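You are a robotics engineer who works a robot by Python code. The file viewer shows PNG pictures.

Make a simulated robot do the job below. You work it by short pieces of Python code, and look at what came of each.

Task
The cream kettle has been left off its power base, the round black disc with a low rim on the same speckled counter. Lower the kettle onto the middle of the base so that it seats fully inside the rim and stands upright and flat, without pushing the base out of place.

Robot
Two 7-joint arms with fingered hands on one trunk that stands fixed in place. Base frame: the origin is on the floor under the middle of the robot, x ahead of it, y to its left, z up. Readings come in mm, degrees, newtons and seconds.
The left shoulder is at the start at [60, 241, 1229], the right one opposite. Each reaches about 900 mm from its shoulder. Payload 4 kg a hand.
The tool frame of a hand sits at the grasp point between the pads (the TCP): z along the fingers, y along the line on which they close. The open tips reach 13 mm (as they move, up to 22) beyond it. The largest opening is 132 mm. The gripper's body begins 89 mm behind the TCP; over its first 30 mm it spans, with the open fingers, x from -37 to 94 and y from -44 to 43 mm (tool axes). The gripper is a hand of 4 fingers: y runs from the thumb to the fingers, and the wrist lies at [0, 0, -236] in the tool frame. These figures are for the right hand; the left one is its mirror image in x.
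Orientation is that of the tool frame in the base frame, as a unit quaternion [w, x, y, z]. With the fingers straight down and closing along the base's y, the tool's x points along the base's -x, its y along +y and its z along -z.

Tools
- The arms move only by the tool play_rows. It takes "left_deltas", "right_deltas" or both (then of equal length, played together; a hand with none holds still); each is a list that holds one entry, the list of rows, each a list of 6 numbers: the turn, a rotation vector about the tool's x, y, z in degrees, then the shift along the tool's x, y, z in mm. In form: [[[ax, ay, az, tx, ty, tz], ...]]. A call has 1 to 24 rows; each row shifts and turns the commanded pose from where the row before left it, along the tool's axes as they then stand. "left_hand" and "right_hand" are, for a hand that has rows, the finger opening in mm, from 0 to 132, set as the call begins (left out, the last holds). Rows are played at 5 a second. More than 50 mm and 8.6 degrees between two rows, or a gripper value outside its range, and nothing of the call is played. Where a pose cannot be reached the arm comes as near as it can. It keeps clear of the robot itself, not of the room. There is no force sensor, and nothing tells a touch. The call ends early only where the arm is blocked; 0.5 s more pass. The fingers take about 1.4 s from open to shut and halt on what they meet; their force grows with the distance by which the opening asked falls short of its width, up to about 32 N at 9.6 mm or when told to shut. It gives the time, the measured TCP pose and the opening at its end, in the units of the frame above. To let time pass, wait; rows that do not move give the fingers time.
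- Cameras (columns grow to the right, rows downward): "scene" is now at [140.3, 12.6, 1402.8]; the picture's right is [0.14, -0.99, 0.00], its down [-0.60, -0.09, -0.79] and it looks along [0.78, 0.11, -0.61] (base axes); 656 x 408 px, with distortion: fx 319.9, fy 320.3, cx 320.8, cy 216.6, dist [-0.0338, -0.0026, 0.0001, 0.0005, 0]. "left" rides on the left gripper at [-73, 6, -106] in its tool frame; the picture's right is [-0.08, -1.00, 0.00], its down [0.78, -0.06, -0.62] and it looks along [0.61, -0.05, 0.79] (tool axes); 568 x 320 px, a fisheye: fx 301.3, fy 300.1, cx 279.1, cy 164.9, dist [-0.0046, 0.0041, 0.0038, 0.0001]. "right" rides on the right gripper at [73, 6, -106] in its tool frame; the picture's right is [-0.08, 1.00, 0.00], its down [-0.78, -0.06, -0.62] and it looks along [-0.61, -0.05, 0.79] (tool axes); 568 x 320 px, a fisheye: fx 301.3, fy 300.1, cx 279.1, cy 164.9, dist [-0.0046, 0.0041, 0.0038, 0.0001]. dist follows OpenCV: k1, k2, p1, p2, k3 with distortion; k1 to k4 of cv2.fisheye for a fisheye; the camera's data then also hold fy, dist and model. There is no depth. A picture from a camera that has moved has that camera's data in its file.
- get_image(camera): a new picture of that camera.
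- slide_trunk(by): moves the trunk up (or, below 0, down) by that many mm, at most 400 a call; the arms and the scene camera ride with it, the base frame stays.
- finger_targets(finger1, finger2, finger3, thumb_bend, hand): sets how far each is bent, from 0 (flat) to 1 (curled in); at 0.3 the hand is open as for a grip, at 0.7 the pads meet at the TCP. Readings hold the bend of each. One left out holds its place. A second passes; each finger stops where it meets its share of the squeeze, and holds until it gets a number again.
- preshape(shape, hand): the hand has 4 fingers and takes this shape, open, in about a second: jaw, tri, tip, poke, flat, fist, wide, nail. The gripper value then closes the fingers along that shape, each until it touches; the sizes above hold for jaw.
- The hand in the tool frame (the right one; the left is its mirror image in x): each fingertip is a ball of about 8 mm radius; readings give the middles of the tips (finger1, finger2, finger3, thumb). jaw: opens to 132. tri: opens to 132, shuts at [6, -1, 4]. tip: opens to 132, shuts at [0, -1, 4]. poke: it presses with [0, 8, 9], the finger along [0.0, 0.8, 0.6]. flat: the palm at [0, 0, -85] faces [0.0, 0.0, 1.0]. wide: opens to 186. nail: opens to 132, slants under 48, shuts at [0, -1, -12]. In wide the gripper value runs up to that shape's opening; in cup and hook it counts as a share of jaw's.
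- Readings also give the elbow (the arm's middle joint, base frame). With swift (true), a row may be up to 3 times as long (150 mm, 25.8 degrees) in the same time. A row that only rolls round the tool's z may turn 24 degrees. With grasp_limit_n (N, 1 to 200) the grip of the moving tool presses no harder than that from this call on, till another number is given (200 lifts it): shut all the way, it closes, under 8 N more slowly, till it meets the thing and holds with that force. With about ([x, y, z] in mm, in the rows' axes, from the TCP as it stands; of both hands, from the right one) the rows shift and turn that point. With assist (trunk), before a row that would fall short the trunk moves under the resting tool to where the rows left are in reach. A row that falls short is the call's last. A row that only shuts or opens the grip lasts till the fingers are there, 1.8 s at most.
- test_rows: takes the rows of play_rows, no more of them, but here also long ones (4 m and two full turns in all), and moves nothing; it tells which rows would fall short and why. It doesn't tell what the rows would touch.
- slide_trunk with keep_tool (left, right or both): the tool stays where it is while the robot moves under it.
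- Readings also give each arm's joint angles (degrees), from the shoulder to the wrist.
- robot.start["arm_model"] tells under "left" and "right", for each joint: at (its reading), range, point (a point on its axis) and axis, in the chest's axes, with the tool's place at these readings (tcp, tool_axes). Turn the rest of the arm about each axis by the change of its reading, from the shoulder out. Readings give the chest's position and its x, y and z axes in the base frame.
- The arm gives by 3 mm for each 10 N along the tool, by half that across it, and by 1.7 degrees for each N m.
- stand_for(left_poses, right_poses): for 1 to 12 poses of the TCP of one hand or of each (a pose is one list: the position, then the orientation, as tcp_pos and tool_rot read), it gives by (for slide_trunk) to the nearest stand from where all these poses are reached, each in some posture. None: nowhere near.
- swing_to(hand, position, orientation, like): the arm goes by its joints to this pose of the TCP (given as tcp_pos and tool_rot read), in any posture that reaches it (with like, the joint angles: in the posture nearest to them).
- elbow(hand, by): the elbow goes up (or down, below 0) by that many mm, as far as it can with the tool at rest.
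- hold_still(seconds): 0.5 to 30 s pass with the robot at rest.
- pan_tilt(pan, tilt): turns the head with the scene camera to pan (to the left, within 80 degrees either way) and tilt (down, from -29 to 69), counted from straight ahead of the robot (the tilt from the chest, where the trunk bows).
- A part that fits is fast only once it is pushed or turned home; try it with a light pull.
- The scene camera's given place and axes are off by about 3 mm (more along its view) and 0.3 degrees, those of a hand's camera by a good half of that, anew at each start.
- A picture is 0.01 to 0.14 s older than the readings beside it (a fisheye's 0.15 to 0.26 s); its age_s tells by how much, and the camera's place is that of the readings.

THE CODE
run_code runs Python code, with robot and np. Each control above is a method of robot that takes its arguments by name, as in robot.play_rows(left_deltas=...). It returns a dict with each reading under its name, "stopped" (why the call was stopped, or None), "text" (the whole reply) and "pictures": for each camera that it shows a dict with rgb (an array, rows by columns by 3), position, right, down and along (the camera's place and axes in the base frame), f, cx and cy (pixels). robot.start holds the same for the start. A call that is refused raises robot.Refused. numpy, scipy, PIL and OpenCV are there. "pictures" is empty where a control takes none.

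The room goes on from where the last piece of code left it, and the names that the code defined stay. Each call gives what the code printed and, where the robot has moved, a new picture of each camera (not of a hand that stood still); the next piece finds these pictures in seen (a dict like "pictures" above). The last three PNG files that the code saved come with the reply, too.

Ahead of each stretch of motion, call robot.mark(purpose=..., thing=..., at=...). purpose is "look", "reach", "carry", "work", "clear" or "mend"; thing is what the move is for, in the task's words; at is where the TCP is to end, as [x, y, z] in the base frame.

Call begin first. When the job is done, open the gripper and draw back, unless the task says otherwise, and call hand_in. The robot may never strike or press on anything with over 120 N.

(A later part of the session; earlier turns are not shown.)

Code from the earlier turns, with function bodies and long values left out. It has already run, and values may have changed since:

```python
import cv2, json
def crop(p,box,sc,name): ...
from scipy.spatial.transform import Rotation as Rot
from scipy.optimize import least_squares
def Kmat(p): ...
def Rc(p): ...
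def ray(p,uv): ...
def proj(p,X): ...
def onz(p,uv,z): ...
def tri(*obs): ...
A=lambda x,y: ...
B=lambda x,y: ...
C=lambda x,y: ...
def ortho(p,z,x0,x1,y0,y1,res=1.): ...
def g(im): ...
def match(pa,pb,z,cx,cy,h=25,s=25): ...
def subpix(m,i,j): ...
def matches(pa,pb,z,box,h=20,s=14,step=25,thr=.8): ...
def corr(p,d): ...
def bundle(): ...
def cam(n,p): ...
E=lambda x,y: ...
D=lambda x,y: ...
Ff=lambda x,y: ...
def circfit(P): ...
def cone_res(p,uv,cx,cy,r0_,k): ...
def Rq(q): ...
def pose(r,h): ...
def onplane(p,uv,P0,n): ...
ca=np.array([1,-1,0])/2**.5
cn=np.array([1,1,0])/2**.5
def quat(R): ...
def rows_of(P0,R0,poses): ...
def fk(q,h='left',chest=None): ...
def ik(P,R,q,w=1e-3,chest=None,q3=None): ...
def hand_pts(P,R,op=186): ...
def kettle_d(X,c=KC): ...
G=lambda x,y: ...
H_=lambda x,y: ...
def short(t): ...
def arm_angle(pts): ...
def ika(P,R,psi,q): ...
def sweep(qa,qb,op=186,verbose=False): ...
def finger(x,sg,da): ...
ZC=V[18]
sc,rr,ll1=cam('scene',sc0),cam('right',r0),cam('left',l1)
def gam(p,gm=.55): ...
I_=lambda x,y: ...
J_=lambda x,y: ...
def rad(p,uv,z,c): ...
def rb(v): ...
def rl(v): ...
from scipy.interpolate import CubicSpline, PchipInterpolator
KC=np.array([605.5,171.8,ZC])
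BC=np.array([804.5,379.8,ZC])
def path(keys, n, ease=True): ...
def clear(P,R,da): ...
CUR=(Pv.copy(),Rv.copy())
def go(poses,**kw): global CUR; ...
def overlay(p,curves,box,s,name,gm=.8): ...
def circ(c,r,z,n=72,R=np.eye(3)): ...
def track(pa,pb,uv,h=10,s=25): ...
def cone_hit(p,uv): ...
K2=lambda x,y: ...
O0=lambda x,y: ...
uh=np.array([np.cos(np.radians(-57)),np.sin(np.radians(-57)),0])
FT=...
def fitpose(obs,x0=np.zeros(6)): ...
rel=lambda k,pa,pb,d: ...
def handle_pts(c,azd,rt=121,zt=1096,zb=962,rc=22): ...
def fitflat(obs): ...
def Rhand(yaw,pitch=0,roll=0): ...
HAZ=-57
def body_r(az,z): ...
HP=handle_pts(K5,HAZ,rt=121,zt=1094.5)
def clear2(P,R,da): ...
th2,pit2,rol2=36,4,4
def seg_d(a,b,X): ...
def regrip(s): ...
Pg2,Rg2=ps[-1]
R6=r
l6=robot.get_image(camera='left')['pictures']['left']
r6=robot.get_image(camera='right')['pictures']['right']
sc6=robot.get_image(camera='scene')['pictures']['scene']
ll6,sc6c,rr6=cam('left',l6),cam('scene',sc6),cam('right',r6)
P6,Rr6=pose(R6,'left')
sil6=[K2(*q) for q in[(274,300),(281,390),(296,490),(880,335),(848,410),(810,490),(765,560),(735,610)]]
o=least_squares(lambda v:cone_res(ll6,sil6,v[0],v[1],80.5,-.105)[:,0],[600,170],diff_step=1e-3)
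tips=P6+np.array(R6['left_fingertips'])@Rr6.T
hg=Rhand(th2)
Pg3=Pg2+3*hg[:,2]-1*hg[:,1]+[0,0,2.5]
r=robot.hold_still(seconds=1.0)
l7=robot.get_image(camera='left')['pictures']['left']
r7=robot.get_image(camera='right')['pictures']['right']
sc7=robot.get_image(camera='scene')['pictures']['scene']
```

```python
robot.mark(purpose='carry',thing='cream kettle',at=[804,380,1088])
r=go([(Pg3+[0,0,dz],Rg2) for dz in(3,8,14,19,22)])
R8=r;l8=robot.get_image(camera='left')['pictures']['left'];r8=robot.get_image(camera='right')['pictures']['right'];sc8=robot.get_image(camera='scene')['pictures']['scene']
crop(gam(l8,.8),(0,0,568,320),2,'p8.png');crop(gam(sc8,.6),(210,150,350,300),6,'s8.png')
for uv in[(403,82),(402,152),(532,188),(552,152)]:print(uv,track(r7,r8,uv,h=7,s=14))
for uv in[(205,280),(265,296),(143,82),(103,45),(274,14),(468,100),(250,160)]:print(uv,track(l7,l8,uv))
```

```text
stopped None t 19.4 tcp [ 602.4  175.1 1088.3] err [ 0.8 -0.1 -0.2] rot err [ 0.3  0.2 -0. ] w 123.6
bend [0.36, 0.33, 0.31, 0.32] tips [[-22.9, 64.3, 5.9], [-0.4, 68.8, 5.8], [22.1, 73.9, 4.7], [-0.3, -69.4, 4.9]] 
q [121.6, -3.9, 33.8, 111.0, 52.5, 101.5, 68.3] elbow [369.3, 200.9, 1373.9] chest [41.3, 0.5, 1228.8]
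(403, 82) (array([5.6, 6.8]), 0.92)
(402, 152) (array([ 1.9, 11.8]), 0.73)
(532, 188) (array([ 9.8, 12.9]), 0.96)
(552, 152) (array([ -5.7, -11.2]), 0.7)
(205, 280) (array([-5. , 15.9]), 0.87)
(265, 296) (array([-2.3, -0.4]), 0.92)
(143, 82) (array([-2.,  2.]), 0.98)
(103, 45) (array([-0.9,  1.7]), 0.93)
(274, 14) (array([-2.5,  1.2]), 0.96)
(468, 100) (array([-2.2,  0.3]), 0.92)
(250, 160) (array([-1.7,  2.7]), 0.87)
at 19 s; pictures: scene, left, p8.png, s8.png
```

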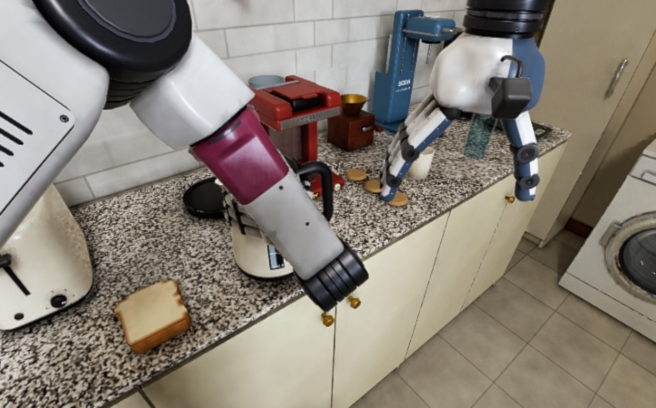

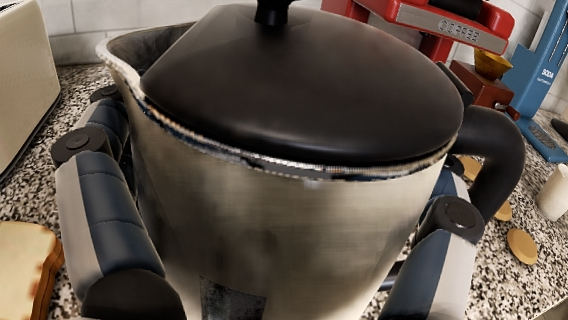

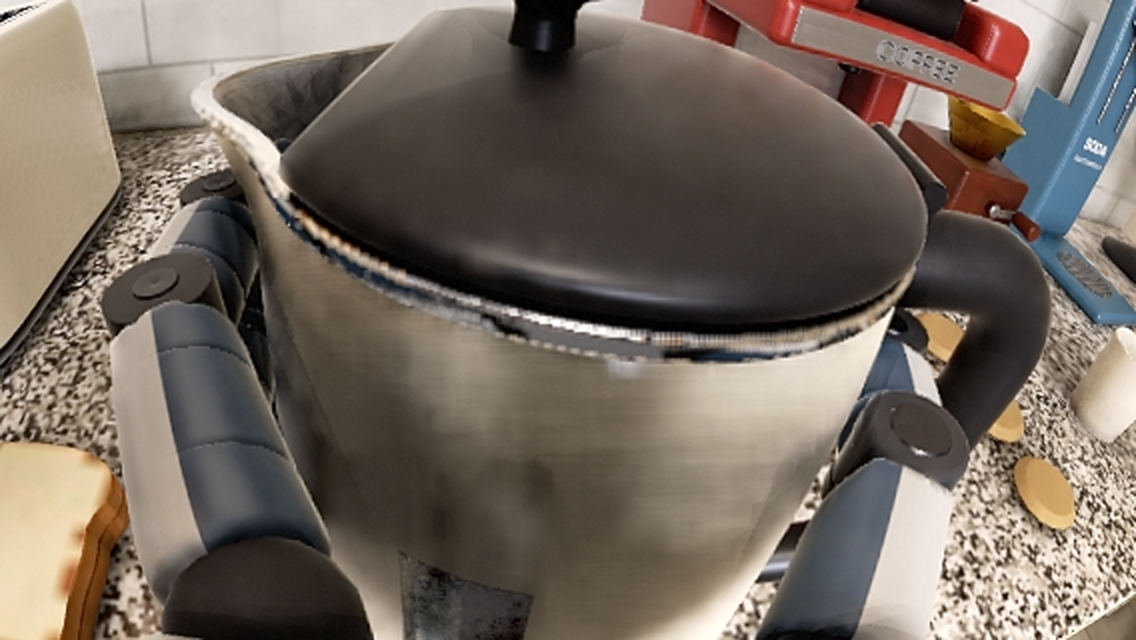

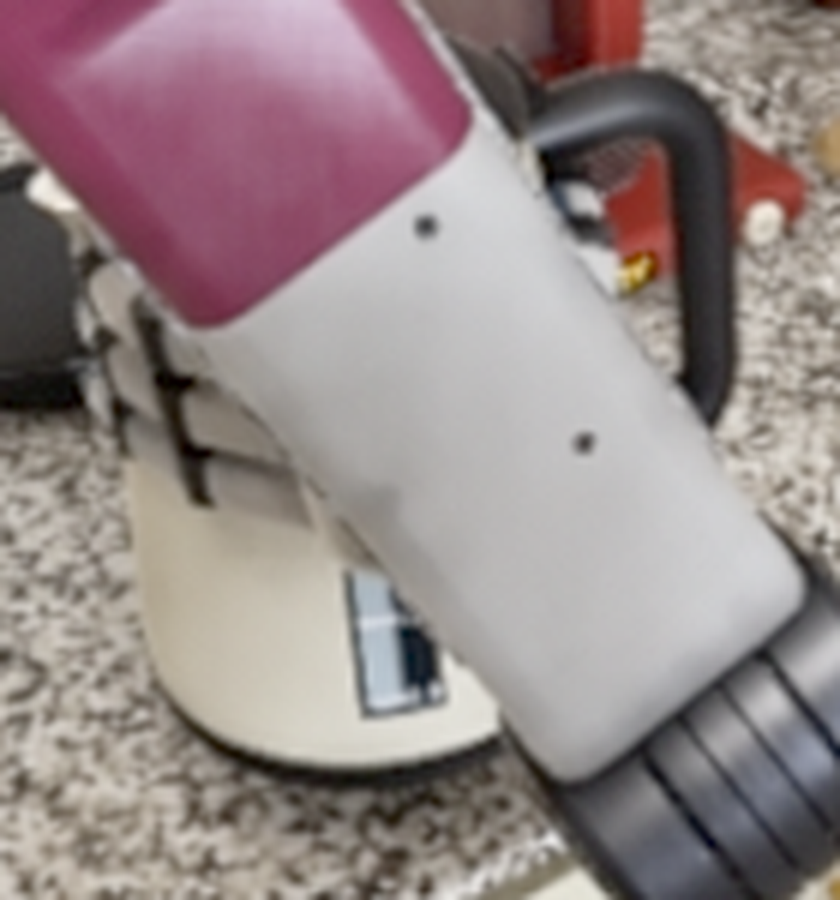

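```python
thd=th2-28
off=np.array([601.3,174.4,0])-np.r_[Pg3[:2],0]
offd=Rot.from_euler('z',-28,degrees=True).apply(off)
Ph=np.r_[BC[:2],Pg3[2]+42]-offd;Rd2=Rhand(thd,pit2,rol2)
def path2(keys,n):
    K=np.array(keys,float);d=np.r_[0,np.cumsum(np.linalg.norm(np.diff(K*[1,1,1,2],axis=0),axis=1))];d/=d[-1]
    f=PchipInterpolator(d,K);t=np.linspace(0,1,n+1)[1:];t=.2*t+.8*(1-np.cos(np.pi*t))/2
    return [(k[:3],Rhand(k[3],pit2,rol2)) for k in f(t)]
mid=lambda s,b:(Pg3[:2]*(1-s)+Ph[:2]*s-ca[:2]*b)
ps=path2([[*CUR[0],th2],[*mid(.25,12),Pg3[2]+45,th2-12],[*mid(.6,14),Pg3[2]+50,thd+2],[*Ph,thd]],16)
for P_,R_ in ps:
    yaw=np.degrees(np.arctan2(R_[1,2],R_[0,2]));hp=handle_pts(P_,HAZ+yaw-th2)-BC;i=(hp@ca).argmax()
    print(P_.round(),round(yaw),'handle along',round((hp@ca)[i]+11.5),'deep',round(hp[i]@cn))
t=robot.test_rows(left_deltas=[rows_of(*CUR,ps+[(Ph-[0,0,25],Rd2)])]);print(short(t));assert 'fall short' not in t['text']
r=go(ps)
R9=r;l9=robot.get_image(camera='left')['pictures']['left'];sc9=robot.get_image(camera='scene')['pictures']['scene']
crop(gam(sc9,.55),(155,105,275,235),8,'s9.png')
for uv in[(143,82),(103,45),(274,14),(468,100),(250,160)]:print(uv,track(l8,l9,uv))
```

```text
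[ 605.  180. 1091.] 35 handle along 129 deep -310
[ 610.  188. 1095.] 33 handle along 127 deep -304
[ 617.  199. 1100.] 31 handle along 123 deep -295
[ 627.  213. 1106.] 28 handle along 118 deep -284
[ 639.  229. 1111.] 25 handle along 113 deep -270
[ 654.  247. 1113.] 21 handle along 107 deep -254
[ 671.  266. 1115.] 17 handle along 101 deep -237
[ 690.  285. 1116.] 13 handle along 96 deep -218
[ 709.  304. 1116.] 10 handle along 94 deep -196
[ 728.  321. 1116.] 9 handle along 94 deep -171
[ 747.  336. 1115.] 9 handle along 95 deep -148
[ 764.  350. 1114.] 8 handle along 97 deep -127
[ 779.  362. 1112.] 8 handle along 99 deep -108
[ 791.  371. 1111.] 8 handle along 101 deep -94
[ 800.  377. 1109.] 8 handle along 103 deep -83
[ 805.  380. 1108.] 8 handle along 104 deep -77
every row is in reach
stopped None t 23.2 tcp [ 806.8  382.2 1107. ] err [ 1.6  1.9 -1.5] rot err [ 0.2 -0.2  0.1] w 120.7
bend [0.37, 0.34, 0.31, 0.34] tips [[-22.8, 62.5, 6.5], [-0.3, 67.3, 5.4], [23.4, 71.5, 5.3], [-0.7, -69.5, 4.3]] 
q [121.8, 21.5, 7.5, 84.0, -7.6, 50.0, 81.3] elbow [357.4, 361.1, 1355.8] chest [43.3, 0.9, 1226.6]
(143, 82) (array([1.9, 3.5]), 0.97)
(103, 45) (array([2.3, 3.2]), 0.86)
(274, 14) (array([4.9, 2.2]), 0.88)
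(468, 100) (array([2. , 1.8]), 0.89)
(250, 160) (array([2.2, 5.9]), 0.82)
at 23 s; pictures: scene, left, s9.png
```

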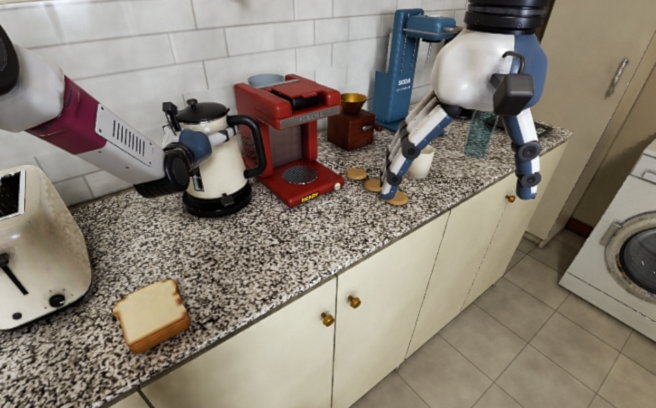

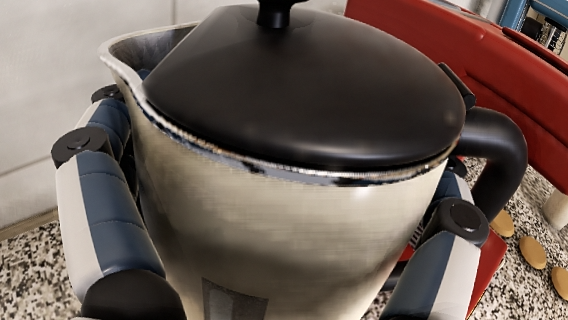

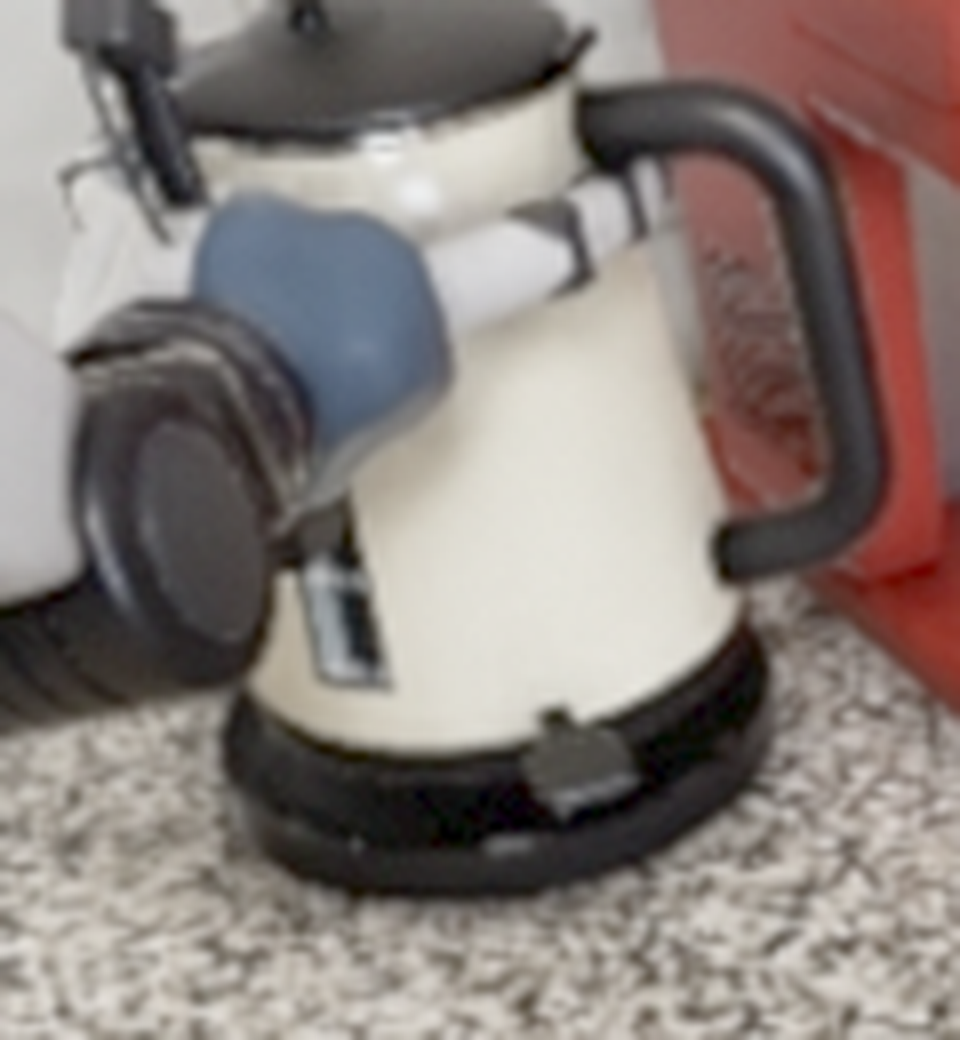

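```python
from scipy.ndimage import map_coordinates
def refine(name,p,refs,box=(380,1100,-150,700)):
    c=cam(name,p);ua=[];Xs=[]
    for rf in refs:
        for a,b in matches(rf,c,ZC,box,thr=.8,s=8): Xs.append(onz(rf,a,ZC));ua.append(b)
    Xs,ua=np.array(Xs),np.array(ua)
    o=least_squares(lambda d:np.r_[((proj(corr(c,d),Xs)-ua)/.2).ravel(),d[:3]/1.,d[3:]/.2],np.zeros(6),loss='soft_l1')
    print('refine',len(Xs),o.x.round(2).tolist(),'rms px',np.sqrt(np.mean((o.fun[:-6]*.2)**2)).round(2));return corr(c,o.x)
s9=refine('scene',sc9,[sc,ll1])
def gray(p): return cv2.cvtColor(p['rgb'],cv2.COLOR_RGB2GRAY).astype(float)
def edges(p,Xin,Xout,sign=-1):
    G_=gray(p);out=[]
    for a,b in zip(proj(p,Xin),proj(p,Xout)):
        t=np.linspace(0,1,81);uv=a+t[:,None]*(b-a);v=map_coordinates(G_,[uv[:,1],uv[:,0]],order=3)
        d=sign*np.gradient(v);i=d.argmax()
        if 0<i<80 and abs(v[0]-v[-1])>30: out.append(uv[i])
    return np.array(out)
def arc(c,r,z,azs): a=np.radians(azs);return np.c_[c[0]+r*np.cos(a),c[1]+r*np.sin(a),np.full(len(a),z)]
a0=np.r_[np.arange(140,232,4.)]
e0=edges(sc,arc(KC,78,ZC+22,a0),arc(KC,78,ZC+3,a0))
a0r=np.r_[np.arange(-185,-132,4.),np.arange(-112,-92,4.)]
e0r=edges(rr,arc(KC,77,ZC+24,a0r),arc(KC,77,ZC+6,a0r))
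ob0=least_squares(lambda v:np.r_[rad(sc,e0,ZC+v[3],v)-v[2],rad(rr,e0r,ZC+v[3],v)-v[2],(v[:2]-KC[:2])*1],[*KC[:2],77,12],loss='soft_l1');print('band',ob0.x,np.abs(ob0.fun).max(),len(e0),len(e0r))
RB,HB=ob0.x[2:]
a9=np.r_[np.arange(146,206,4.),np.arange(234,282,4.)]
e9=edges(s9,arc(BC,RB,ZC+40+HB+10,a9),arc(BC,RB,ZC+40+HB-10,a9))
for hz in(36,38,40,42):
    o=least_squares(lambda v:rad(s9,e9,ZC+hz+HB,v)-RB,BC[:2],loss='soft_l1');print('foot height',hz,'centre',o.x-BC[:2],np.std(o.fun).round(2),len(e9))
# from the hand: kettle pose in the hand camera before the lift and now
ll7,ll9=cam('left',l7),cam('left',l9)
K7=np.array([601.5,174,ZC]);
def hit(p,uv,c):
    d=ray(p,uv);t=np.linspace(20,400,3801);X=p['position']+t[:,None]*d
    e=np.hypot(X[:,0]-c[0],X[:,1]-c[1])-(80.5-.105*(X[:,2]-ZC));return X[np.argmax(e<0)]
Y7=Rot.from_euler('z',1,degrees=True)
f7={k:K7+Y7.apply(FT[k]-KC) for k in('spout','chord','wtl','wtr','knob','htop')}
d79={'spout':track(l7,l9,(103,45))[0],'chord':track(l7,l9,(143,82))[0],'knob':track(l7,l9,(274,14))[0],'htop':track(l7,l9,(500,125),h=22)[0],'wtl':np.array([202.5,277])-K2(404,552),'wtr':np.array([267.5,298])-K2(537,595)}
print(d79)
crop(gam(l7,.7),(180,255,290,320),8,'w7.png');crop(gam(l9,.7),(180,255,290,320),8,'w9.png')
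overlay(s9,[(circ(BC,88,ZC+23),(0,255,0)),(circ(BC,86,ZC),(0,255,0)),(circ(BC,RB,ZC+40+HB),(255,0,0))],(175,160,265,225),12,'v9.png',gm=.55)
```

```text
refine 317 [0.27, -0.17, 0.24, -0.02, -0.01, 0.02] rms px 0.05
band [605.6 172.2  77.7  15.8] 3.8007926329950408 22 19
foot height 36 centre [ 4.4 -1.5] 0.51 26
foot height 38 centre [ 1.7 -3. ] 0.49 26
foot height 40 centre [-1.  -4.5] 0.48 26
foot height 42 centre [-3.7 -6.1] 0.49 26
{'spout': array([1.4, 4.9]), 'chord': array([0.1, 5.6]), 'knob': array([3.4, 3.9]), 'htop': array([  7.9, -24.6]), 'wtl': array([1. , 1.5]), 'wtr': array([-0.5,  1. ])}
at 23 s; pictures: w7.png, w9.png, v9.png
```

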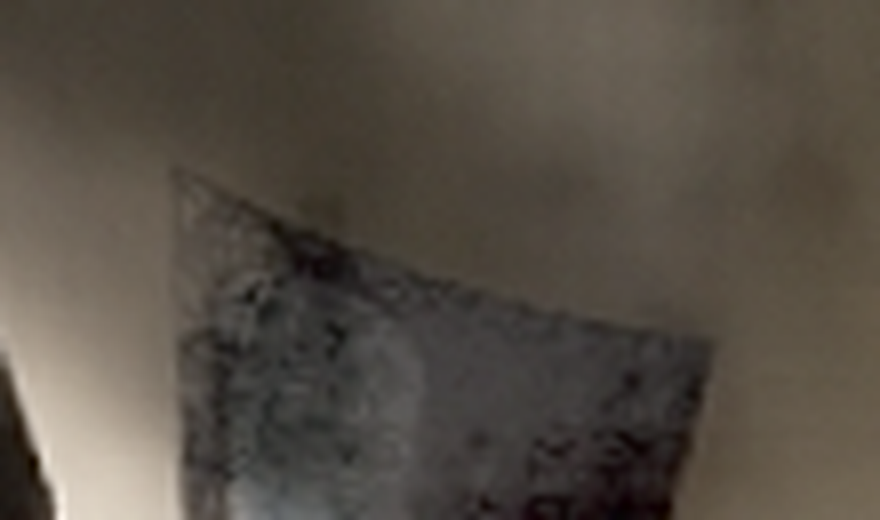

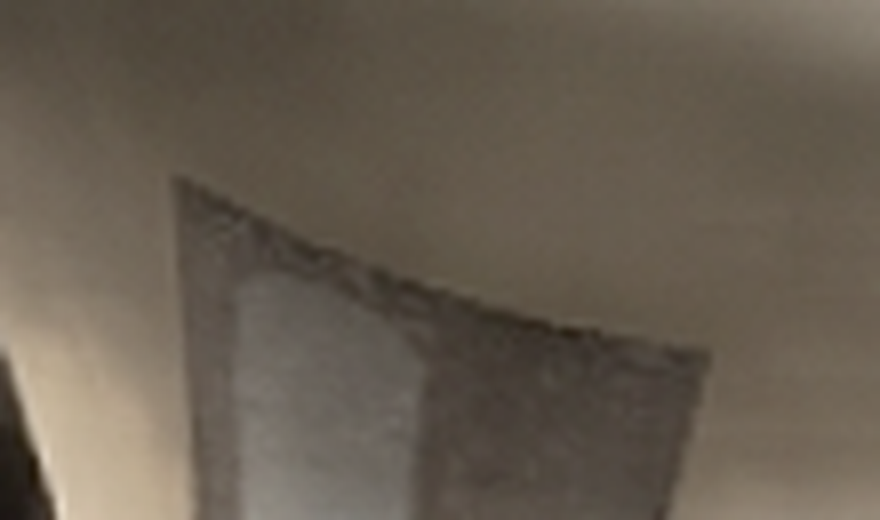

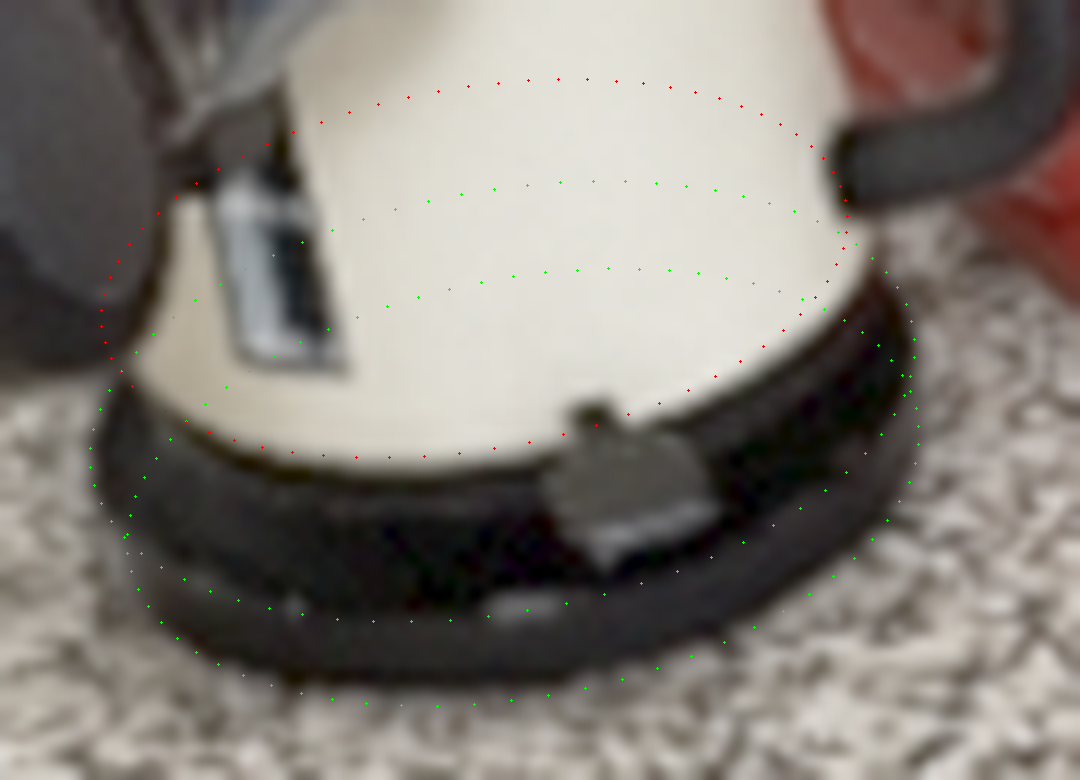

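```python
d79['wtl']=np.array([.2,1.]);d79['wtr']=np.array([-.5,1.6]);d79['htop']=track(l7,l8,(468,100))[0]+track(l8,l9,(468,100))[0]
f7['htop']=K7+Y7.apply(uh*62+[0,0,1110-ZC])
S9=lambda x,y:(155+x/8-.5,105+y/8-.5);V9=lambda x,y:(175+x/12-.5,160+y/12-.5)
sil9=[S9(*q) for q in[(660,280),(685,370),(712,460),(740,590)]]
def solve(ll,dl,s_,e_,extra=[],x0=None):
    def f(v):
        Rk=Rot.from_rotvec(np.radians(v[3:])).as_matrix();c=BC+v[:3];out=[]
        for k,d in dl.items(): out.append((proj(ll,c+Rk@(f7[k]-K7)+v_h(v))-proj(ll7,f7[k])-d)/1.)
        n=Rk[:,2];c0=c+n*HB;d=ray(s_,e_);X=s_['position']+d*(((c0-s_['position'])@n)/(d@n))[:,None]
        out.append((np.linalg.norm(X-c0,axis=1)-RB)/1.5)
        for k,uv in extra: out.append((proj(s_,c+Rk@Y7.apply(FT[k]-KC))-uv)/.7)
        return np.concatenate(out)
    return f
v_h=lambda v:0
def fit9(ll,dl,s_,e_,extra):
    def F_(w):
        global v_h
        v_h=lambda v:w[6:9]
        return np.r_[solve(ll,dl,s_,e_,extra)(w[:6]),w[6:9]/[1.5,1.5,1.]]
    o=least_squares(F_,[0,0,40,0,0,-28,0,0,0]);Rk=Rot.from_rotvec(np.radians(o.x[3:6])).as_matrix()
    print('foot - base',o.x[:3],'axis lean (deg, x,y)',np.degrees(Rk[:2,2]).round(2).tolist(),'yaw',o.x[5].round(1),'hand offset',o.x[6:],'sd',np.sqrt(np.diag(np.linalg.inv(o.jac.T@o.jac)))[:6]);print(o.fun);return o.x
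x9=fit9(ll9,d79,s9,e9,[('wbr',V9(352,376)),('wbl',V9(240,365))])
x9h=fit9(ll9,d79,s9,e9[:0].reshape(0,2) if False else e9[[0]],[])
```

```text
foot - base [ 0.8 -4.6 39. ] axis lean (deg, x,y) [-0.25, 0.57] yaw -28.5 hand offset [1.3 1.3 1.3] sd [1.3 0.9 0.7 0.3 0.4 0.3]
[ 0.7 -1.4  1.1 -0.4 -3.1  0.2  0.7  1.   0.6  0.8  0.1  0.3  0.3 -0.2 -0.3 -0.1  0.2  0.6 -0.2  0.6  0.2 -0.4  0.1 -0.1  0.  -0.1  0.  -0.1 -0.
  0.   0.  -0.4 -0.  -0.1  0.1  0.2  0.6  0.6  0.5  0.2 -0.7 -1.   0.9  0.9  1.3]
foot - base [ 2.2 -2.4 40.2] axis lean (deg, x,y) [-0.41, 0.43] yaw -28.4 hand offset [ 0.4 -0.4  0.1] sd [1.7 1.6 1.  0.3 0.4 0.3]
[ 0.4 -1.8  1.  -0.3 -2.9  0.   0.5  1.1  0.6  0.7  0.1  0.2  0.4  0.3 -0.2  0.1]
at 23 s; pictures: none, as the robot has not moved
```

```python
Rl=Rot.from_rotvec(np.radians([.4,.2,0])).as_matrix()   # takes out the slight lean
Rd3=Rl@Rd2
shift=np.array([-1.,4.,0])-(Rl@np.array([0,0,-150.])-np.array([0,0,-150.]))
Pl=Ph+shift+[0,0,-13];print(shift)
robot.mark(purpose='carry',thing='cream kettle',at=(Pl-[0,0,9]).round().tolist())
r=go([(Ph+shift*.6+[0,0,-3],Rd3),(Ph+shift+[0,0,-8],Rd3),(Pl,Rd3)])
def look(hz,name):
    l_=robot.get_image(camera='left')['pictures']['left'];s_=robot.get_image(camera='scene')['pictures']['scene']
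    s_=refine('scene',s_,[sc,ll1]);e_=edges(s_,arc(BC,RB,ZC+hz+HB+10,a9),arc(BC,RB,ZC+hz+HB-10,a9))
    for z in(hz-4,hz-2,hz,hz+2):
        o=least_squares(lambda v:rad(s_,e_,ZC+z+HB,v)-RB,BC[:2],loss='soft_l1');print('foot height',z,'centre',o.x-BC[:2],np.std(o.fun).round(2),len(e_))
    for uv in[(143,82),(103,45),(274,14),(468,100),(205,283)]:print(uv,track(l9,l_,uv))
    overlay(s_,[(circ(BC,88,ZC+23),(0,255,0)),(circ(BC,RB,ZC+hz+HB),(255,0,0))],(175,160,265,225),12,name,gm=.55)
    return l_,s_,e_
R10=r;l10,s10,e10=look(26,'v10.png')
```

```text
[-0.5  3.  -0. ]
stopped None t 25.1 tcp [ 805.3  383.2 1094.1] err [ 0.6 -0.1 -1.4] rot err [-0.1  0.1 -0.1] w 120.7
bend [0.37, 0.34, 0.31, 0.34] tips [[-22.8, 62.5, 6.5], [-0.3, 67.3, 5.4], [23.4, 71.5, 5.3], [-0.7, -69.5, 4.3]] 
q [120.5, 21.6, 7.6, 83.6, -8.0, 50.6, 81.3] elbow [360.4, 363.2, 1349.9] chest [43.3, 0.9, 1226.6]
refine 308 [0.2, -0.19, -0.17, -0.02, -0.01, 0.01] rms px 0.05
foot height 22 centre [7.  1.9] 0.82 27
foot height 24 centre [4.4 0.5] 0.76 27
foot height 26 centre [ 1.8 -1. ] 0.71 27
foot height 28 centre [-0.9 -2.5] 0.67 27
(143, 82) (array([ 0.3, -0.4]), 0.99)
(103, 45) (array([ 0.3, -0.2]), 0.98)
(274, 14) (array([0.1, 0.2]), 0.99)
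(468, 100) (array([-0. , -0.1]), 0.96)
(205, 283) (array([-0.1, -0. ]), 0.97)
at 25 s; pictures: scene, left, v10.png
```

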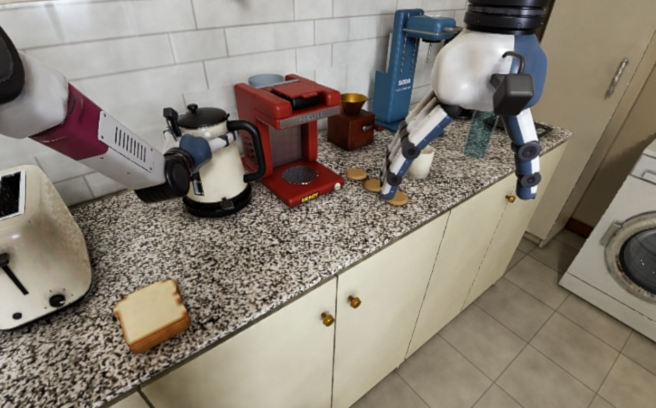

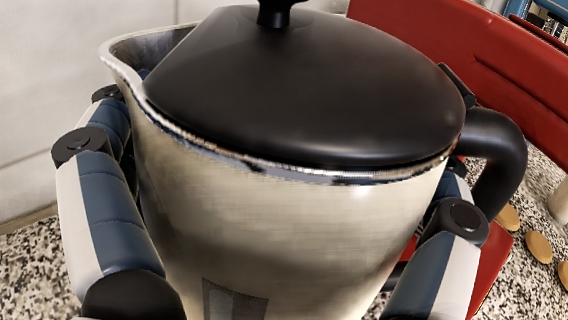

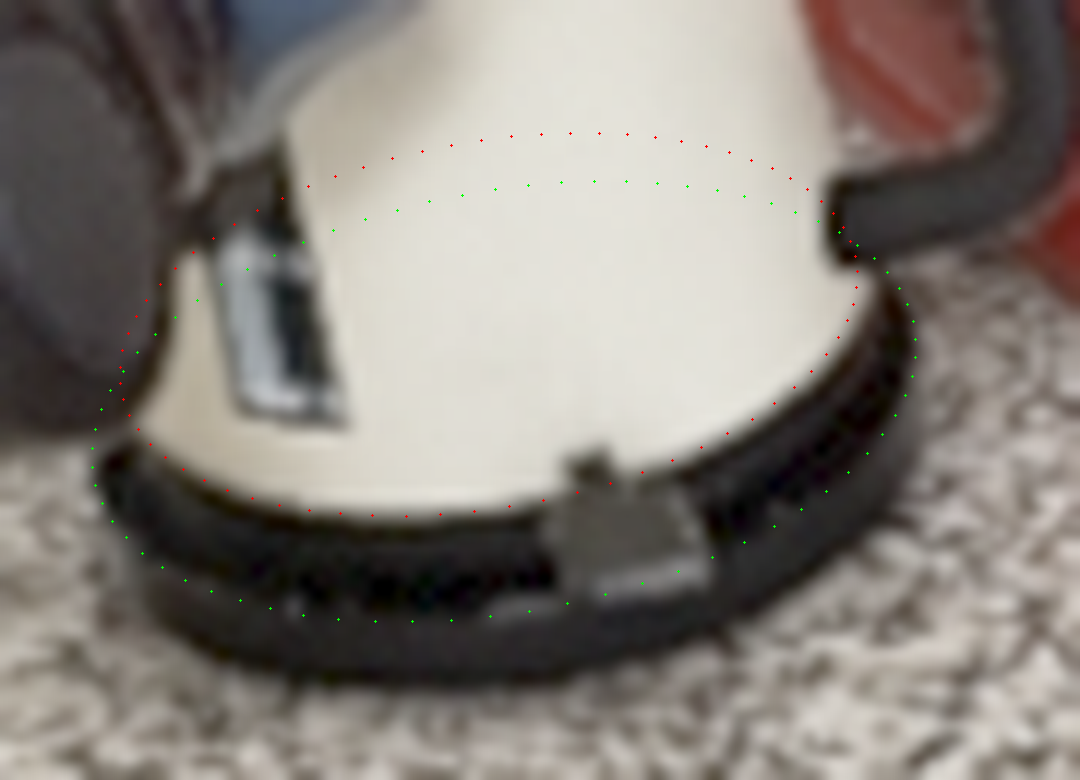

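```python
Ps=Pl+[-1,1.5,0]
r=go([(Ps-[0,0,d],Rd3) for d in(2,5,7.5,10)])
R11=r;l11,s11,e11=look(18,'v11.png')
```

```text
stopped None t 26.3 tcp [ 804.5  384.7 1085.2] err [ 0.8 -0.1 -0.3] rot err [-0.  -0.1  0.1] w 120.8
bend [0.37, 0.34, 0.31, 0.34] tips [[-22.8, 62.5, 6.5], [-0.3, 67.3, 5.4], [23.4, 71.5, 5.3], [-0.7, -69.5, 4.3]] 
q [119.2, 21.9, 7.8, 83.1, -8.6, 51.3, 81.7] elbow [360.3, 366.0, 1343.5] chest [43.4, 1.1, 1226.6]
refine 303 [0.15, -0.21, -0.05, -0.02, -0.0, 0.01] rms px 0.05
foot height 14 centre [3.4 3.2] 0.77 26
foot height 16 centre [0.8 1.8] 0.75 26
foot height 18 centre [-1.7  0.4] 0.74 26
foot height 20 centre [-4.3 -1. ] 0.73 26
(143, 82) (array([0. , 0.1]), 1.0)
(103, 45) (array([ 0.1, -0. ]), 0.99)
(274, 14) (array([-0. ,  0.2]), 0.99)
(468, 100) (array([-0.1,  0.1]), 0.93)
(205, 283) (array([-0.,  0.]), 0.97)
at 26 s; pictures: scene, left, v11.png
```

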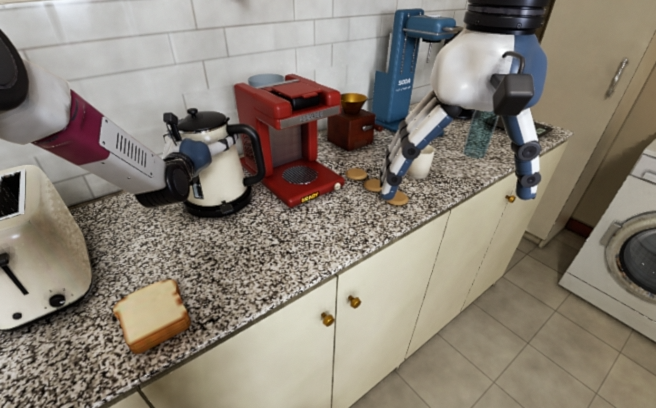

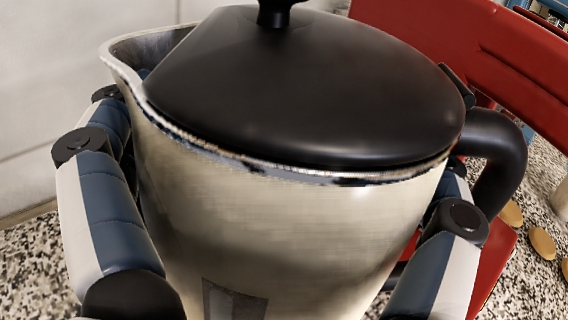

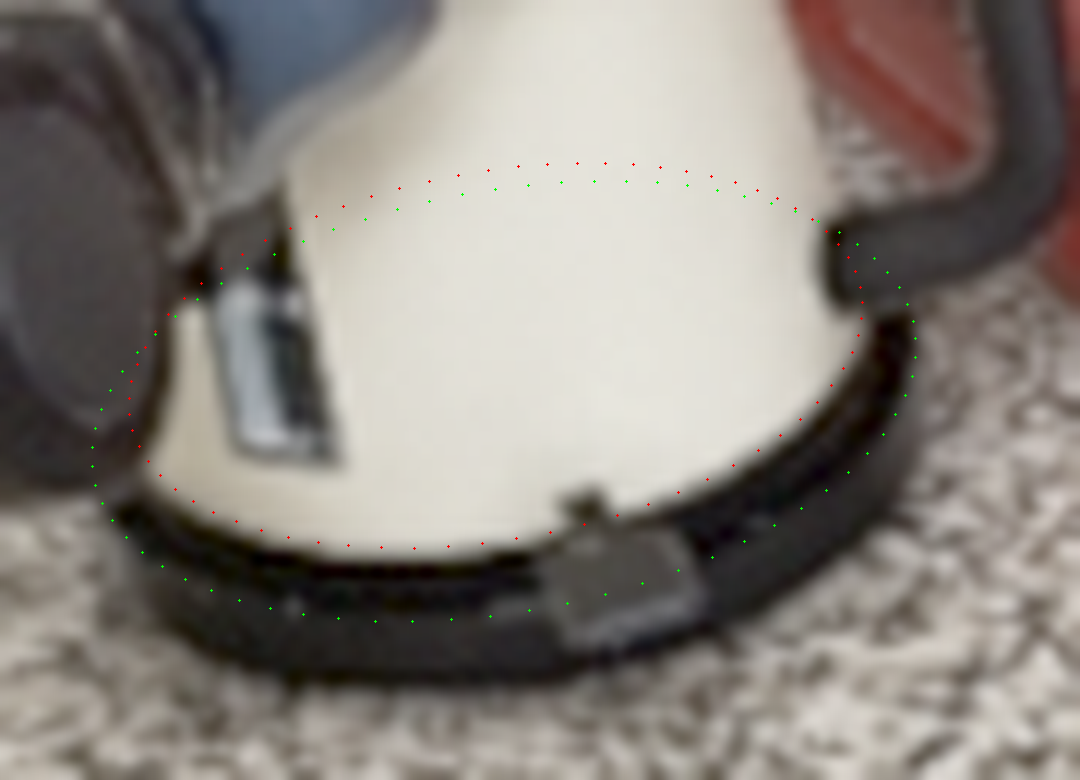

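```python
r=go([(Ps-[0,0,d],Rd3) for d in(11.5,13)])
R12=r;l12,s12,e12=look(16,'v12.png')
for uv in[(196,186),(222,210),(255,165),(192,108)]:print('scene',uv,track(s10,s11,uv,h=6,s=6),track(s11,s12,uv,h=6,s=6))
```

```text
stopped None t 26.8 tcp [ 804.4  384.9 1083.5] err [0.7 0.1 1. ] rot err [-0.  0. -0.] w 121.4
bend [0.37, 0.34, 0.31, 0.34] tips [[-22.8, 62.5, 6.5], [-0.3, 67.3, 5.4], [23.7, 71.1, 6.4], [-0.7, -69.5, 4.3]] 
q [118.9, 21.9, 7.9, 83.0, -8.7, 51.5, 81.7] elbow [361.3, 365.3, 1342.3] chest [43.4, 0.9, 1226.6]
refine 302 [0.04, -0.11, 0.04, -0.01, -0.0, 0.0] rms px 0.05
foot height 12 centre [3.3 2.5] 0.66 26
foot height 14 centre [0.7 1.1] 0.63 26
foot height 16 centre [-1.8 -0.3] 0.61 26
foot height 18 centre [-4.4 -1.7] 0.59 26
(143, 82) (array([ 0.1, -0. ]), 1.0)
(103, 45) (array([ 0.2, -0.1]), 0.98)
(274, 14) (array([-0.1,  0.3]), 0.99)
(468, 100) (array([-0.1,  0. ]), 0.88)
(205, 283) (array([-0.1, -0.1]), 0.97)
scene (196, 186) (array([-0. ,  3.9]), 0.98) (array([0.7, 1.2]), 0.95)
scene (222, 210) (array([-4.6,  2. ]), 0.41) (array([ 1.6, -0. ]), 0.92)
scene (255, 165) (array([-1., -1.]), 0.89) (array([ 0.1, -0.2]), 0.97)
scene (192, 108) (array([0. , 4.1]), 0.99) (array([0.4, 0.9]), 0.99)
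at 27 s; pictures: scene, v12.png
```

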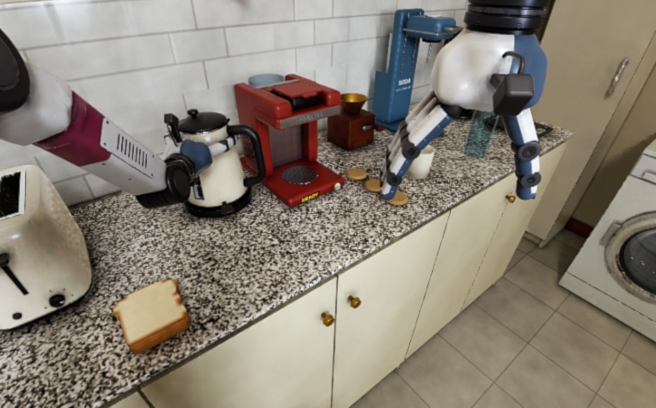

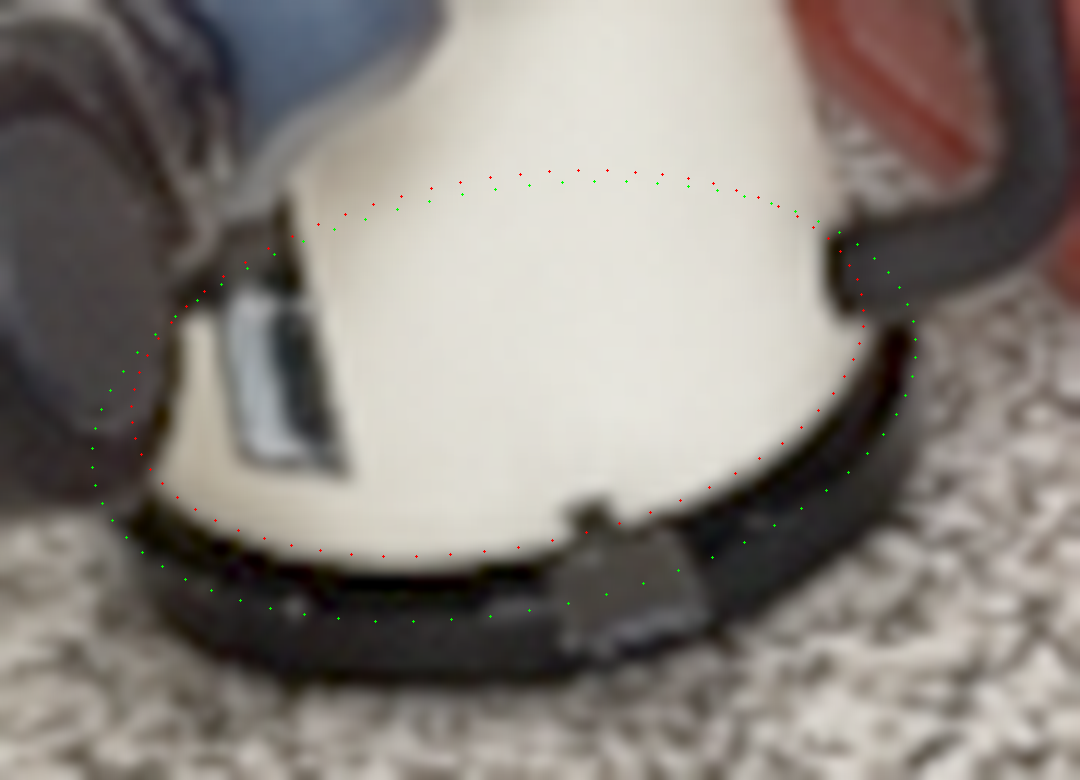

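```python
r=go([(Ps-[0,0,d],Rd3) for d in(14.5,15.5)])
R13=r;l13,s13,e13=look(14,'v13.png')
for uv in[(197,187),(192,113),(205,118)]:print('scene',uv,track(s12,s13,uv,h=6,s=6))
```

```text
stopped None t 27.4 tcp [ 805.1  384.2 1082.9] err [ 1.4 -0.6  2.9] rot err [ 0.4 -0.1  0. ] w 121.2
bend [0.37, 0.34, 0.31, 0.34] tips [[-22.8, 62.5, 6.5], [-0.3, 67.3, 5.4], [23.7, 71.1, 6.4], [-0.7, -69.5, 4.3]] 
q [118.6, 21.8, 7.9, 82.8, -8.7, 51.6, 81.5] elbow [363.3, 364.2, 1336.9] chest [42.0, -0.3, 1226.0]
refine 298 [0.14, -0.26, -0.0, -0.03, -0.01, 0.01] rms px 0.05
foot height 10 centre [4.6 3.6] 0.8 26
foot height 12 centre [2.1 2.2] 0.75 26
foot height 14 centre [-0.5  0.7] 0.71 26
foot height 16 centre [-3.  -0.7] 0.68 26
(143, 82) (array([ 0.8, -1. ]), 0.99)
(103, 45) (array([ 0.9, -1. ]), 0.98)
(274, 14) (array([0.5, 0.1]), 0.98)
(468, 100) (array([ 0.1, -0.3]), 0.87)
(205, 283) (array([-0.3, -0.6]), 0.96)
scene (197, 187) (array([0.1, 0.7]), 0.99)
scene (192, 113) (array([0.4, 0.3]), 0.97)
scene (205, 118) (array([0.5, 0.4]), 0.99)
at 27 s; pictures: scene, v13.png
```

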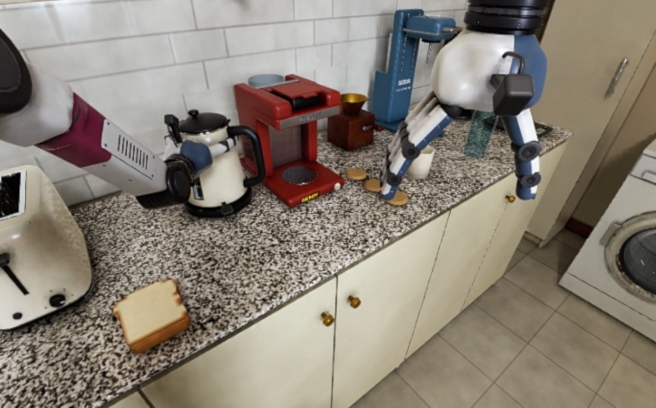

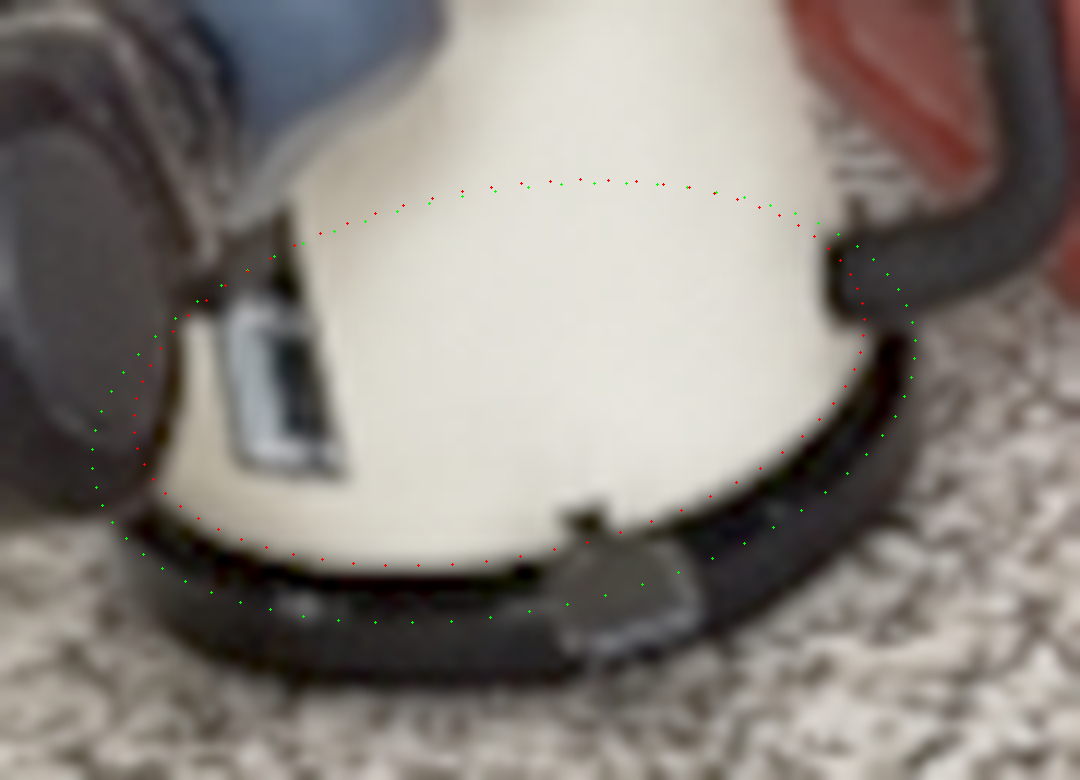

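```python
hd=Rhand(thd)[:,2];Pc=CUR[0].copy();Pe=Pc-150*hd+[0,0,55]
back=[(Pc-d*hd+[0,0,u],Rd3) for d,u in((6,0),(20,0),(42,2),(70,10),(100,25),(126,40),(143,51),(150,55))]
t=robot.test_rows(left_deltas=[rows_of(*CUR,back)]);print(short(t));assert 'fall short' not in t['text']
robot.mark(purpose='clear',thing='cream kettle',at=Pe.round().tolist())
r=go([CUR],left_hand=164)
assert r['left_grip_width']>158
r=go(back)
R14=r;l14,s14,e14=look(14,'v14.png')
crop(gam(l14,.6),(150,60,450,320),4,'f14.png')
crop(gam(s14,.7),(155,95,295,235),7,'g14.png')
```

```text
every row is in reach
stopped None t 30.5 tcp [ 802.9  385.6 1080. ] err [-0.8  0.8  0. ] rot err [-0.1 -0.1 -0.1] w 159.2
bend [0.15, 0.15, 0.15, 0.07] tips [[-23.0, 90.3, -4.9], [-0.2, 89.9, -5.3], [23.7, 90.4, -5.2], [-0.2, -90.1, -4.4]] 
q [118.1, 22.0, 8.0, 82.4, -9.2, 51.6, 82.0] elbow [362.9, 364.3, 1337.7] chest [41.2, 0.7, 1227.2]
stopped None t 32.5 tcp [ 654.5  364.2 1133.7] err [-0.6  0.3 -1.3] rot err [-0.  -0.1  0.1] w 163.4
bend [0.15, 0.15, 0.15, 0.03] tips [[-23.0, 90.3, -4.9], [-0.2, 89.9, -5.3], [23.7, 90.4, -5.2], [0.0, -91.3, -7.3]] 
q [139.8, 27.1, 0.7, 120.7, -9.0, 69.0, 76.0] elbow [286.4, 393.2, 1433.1] chest [41.2, -0.7, 1230.0]
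refine 269 [-0.2, 0.08, -0.01, 0.01, 0.0, -0.01] rms px 0.04
foot height 10 centre [4.3 3. ] 0.8 26
foot height 12 centre [1.8 1.6] 0.75 26
foot height 14 centre [-0.8  0.1] 0.7 26
foot height 16 centre [-3.3 -1.3] 0.66 26
(143, 82) (array([ 7.9, -3.9]), 0.8)
(103, 45) (array([ 13.1, -14.4]), 0.62)
(274, 14) (array([ 6.3, 14.3]), 0.26)
(468, 100) (array([ 6.9, 15.4]), 0.41)
(205, 283) (array([-10.9, -11.5]), 0.58)
at 33 s; pictures: scene, left, v14.png, f14.png, g14.png
```

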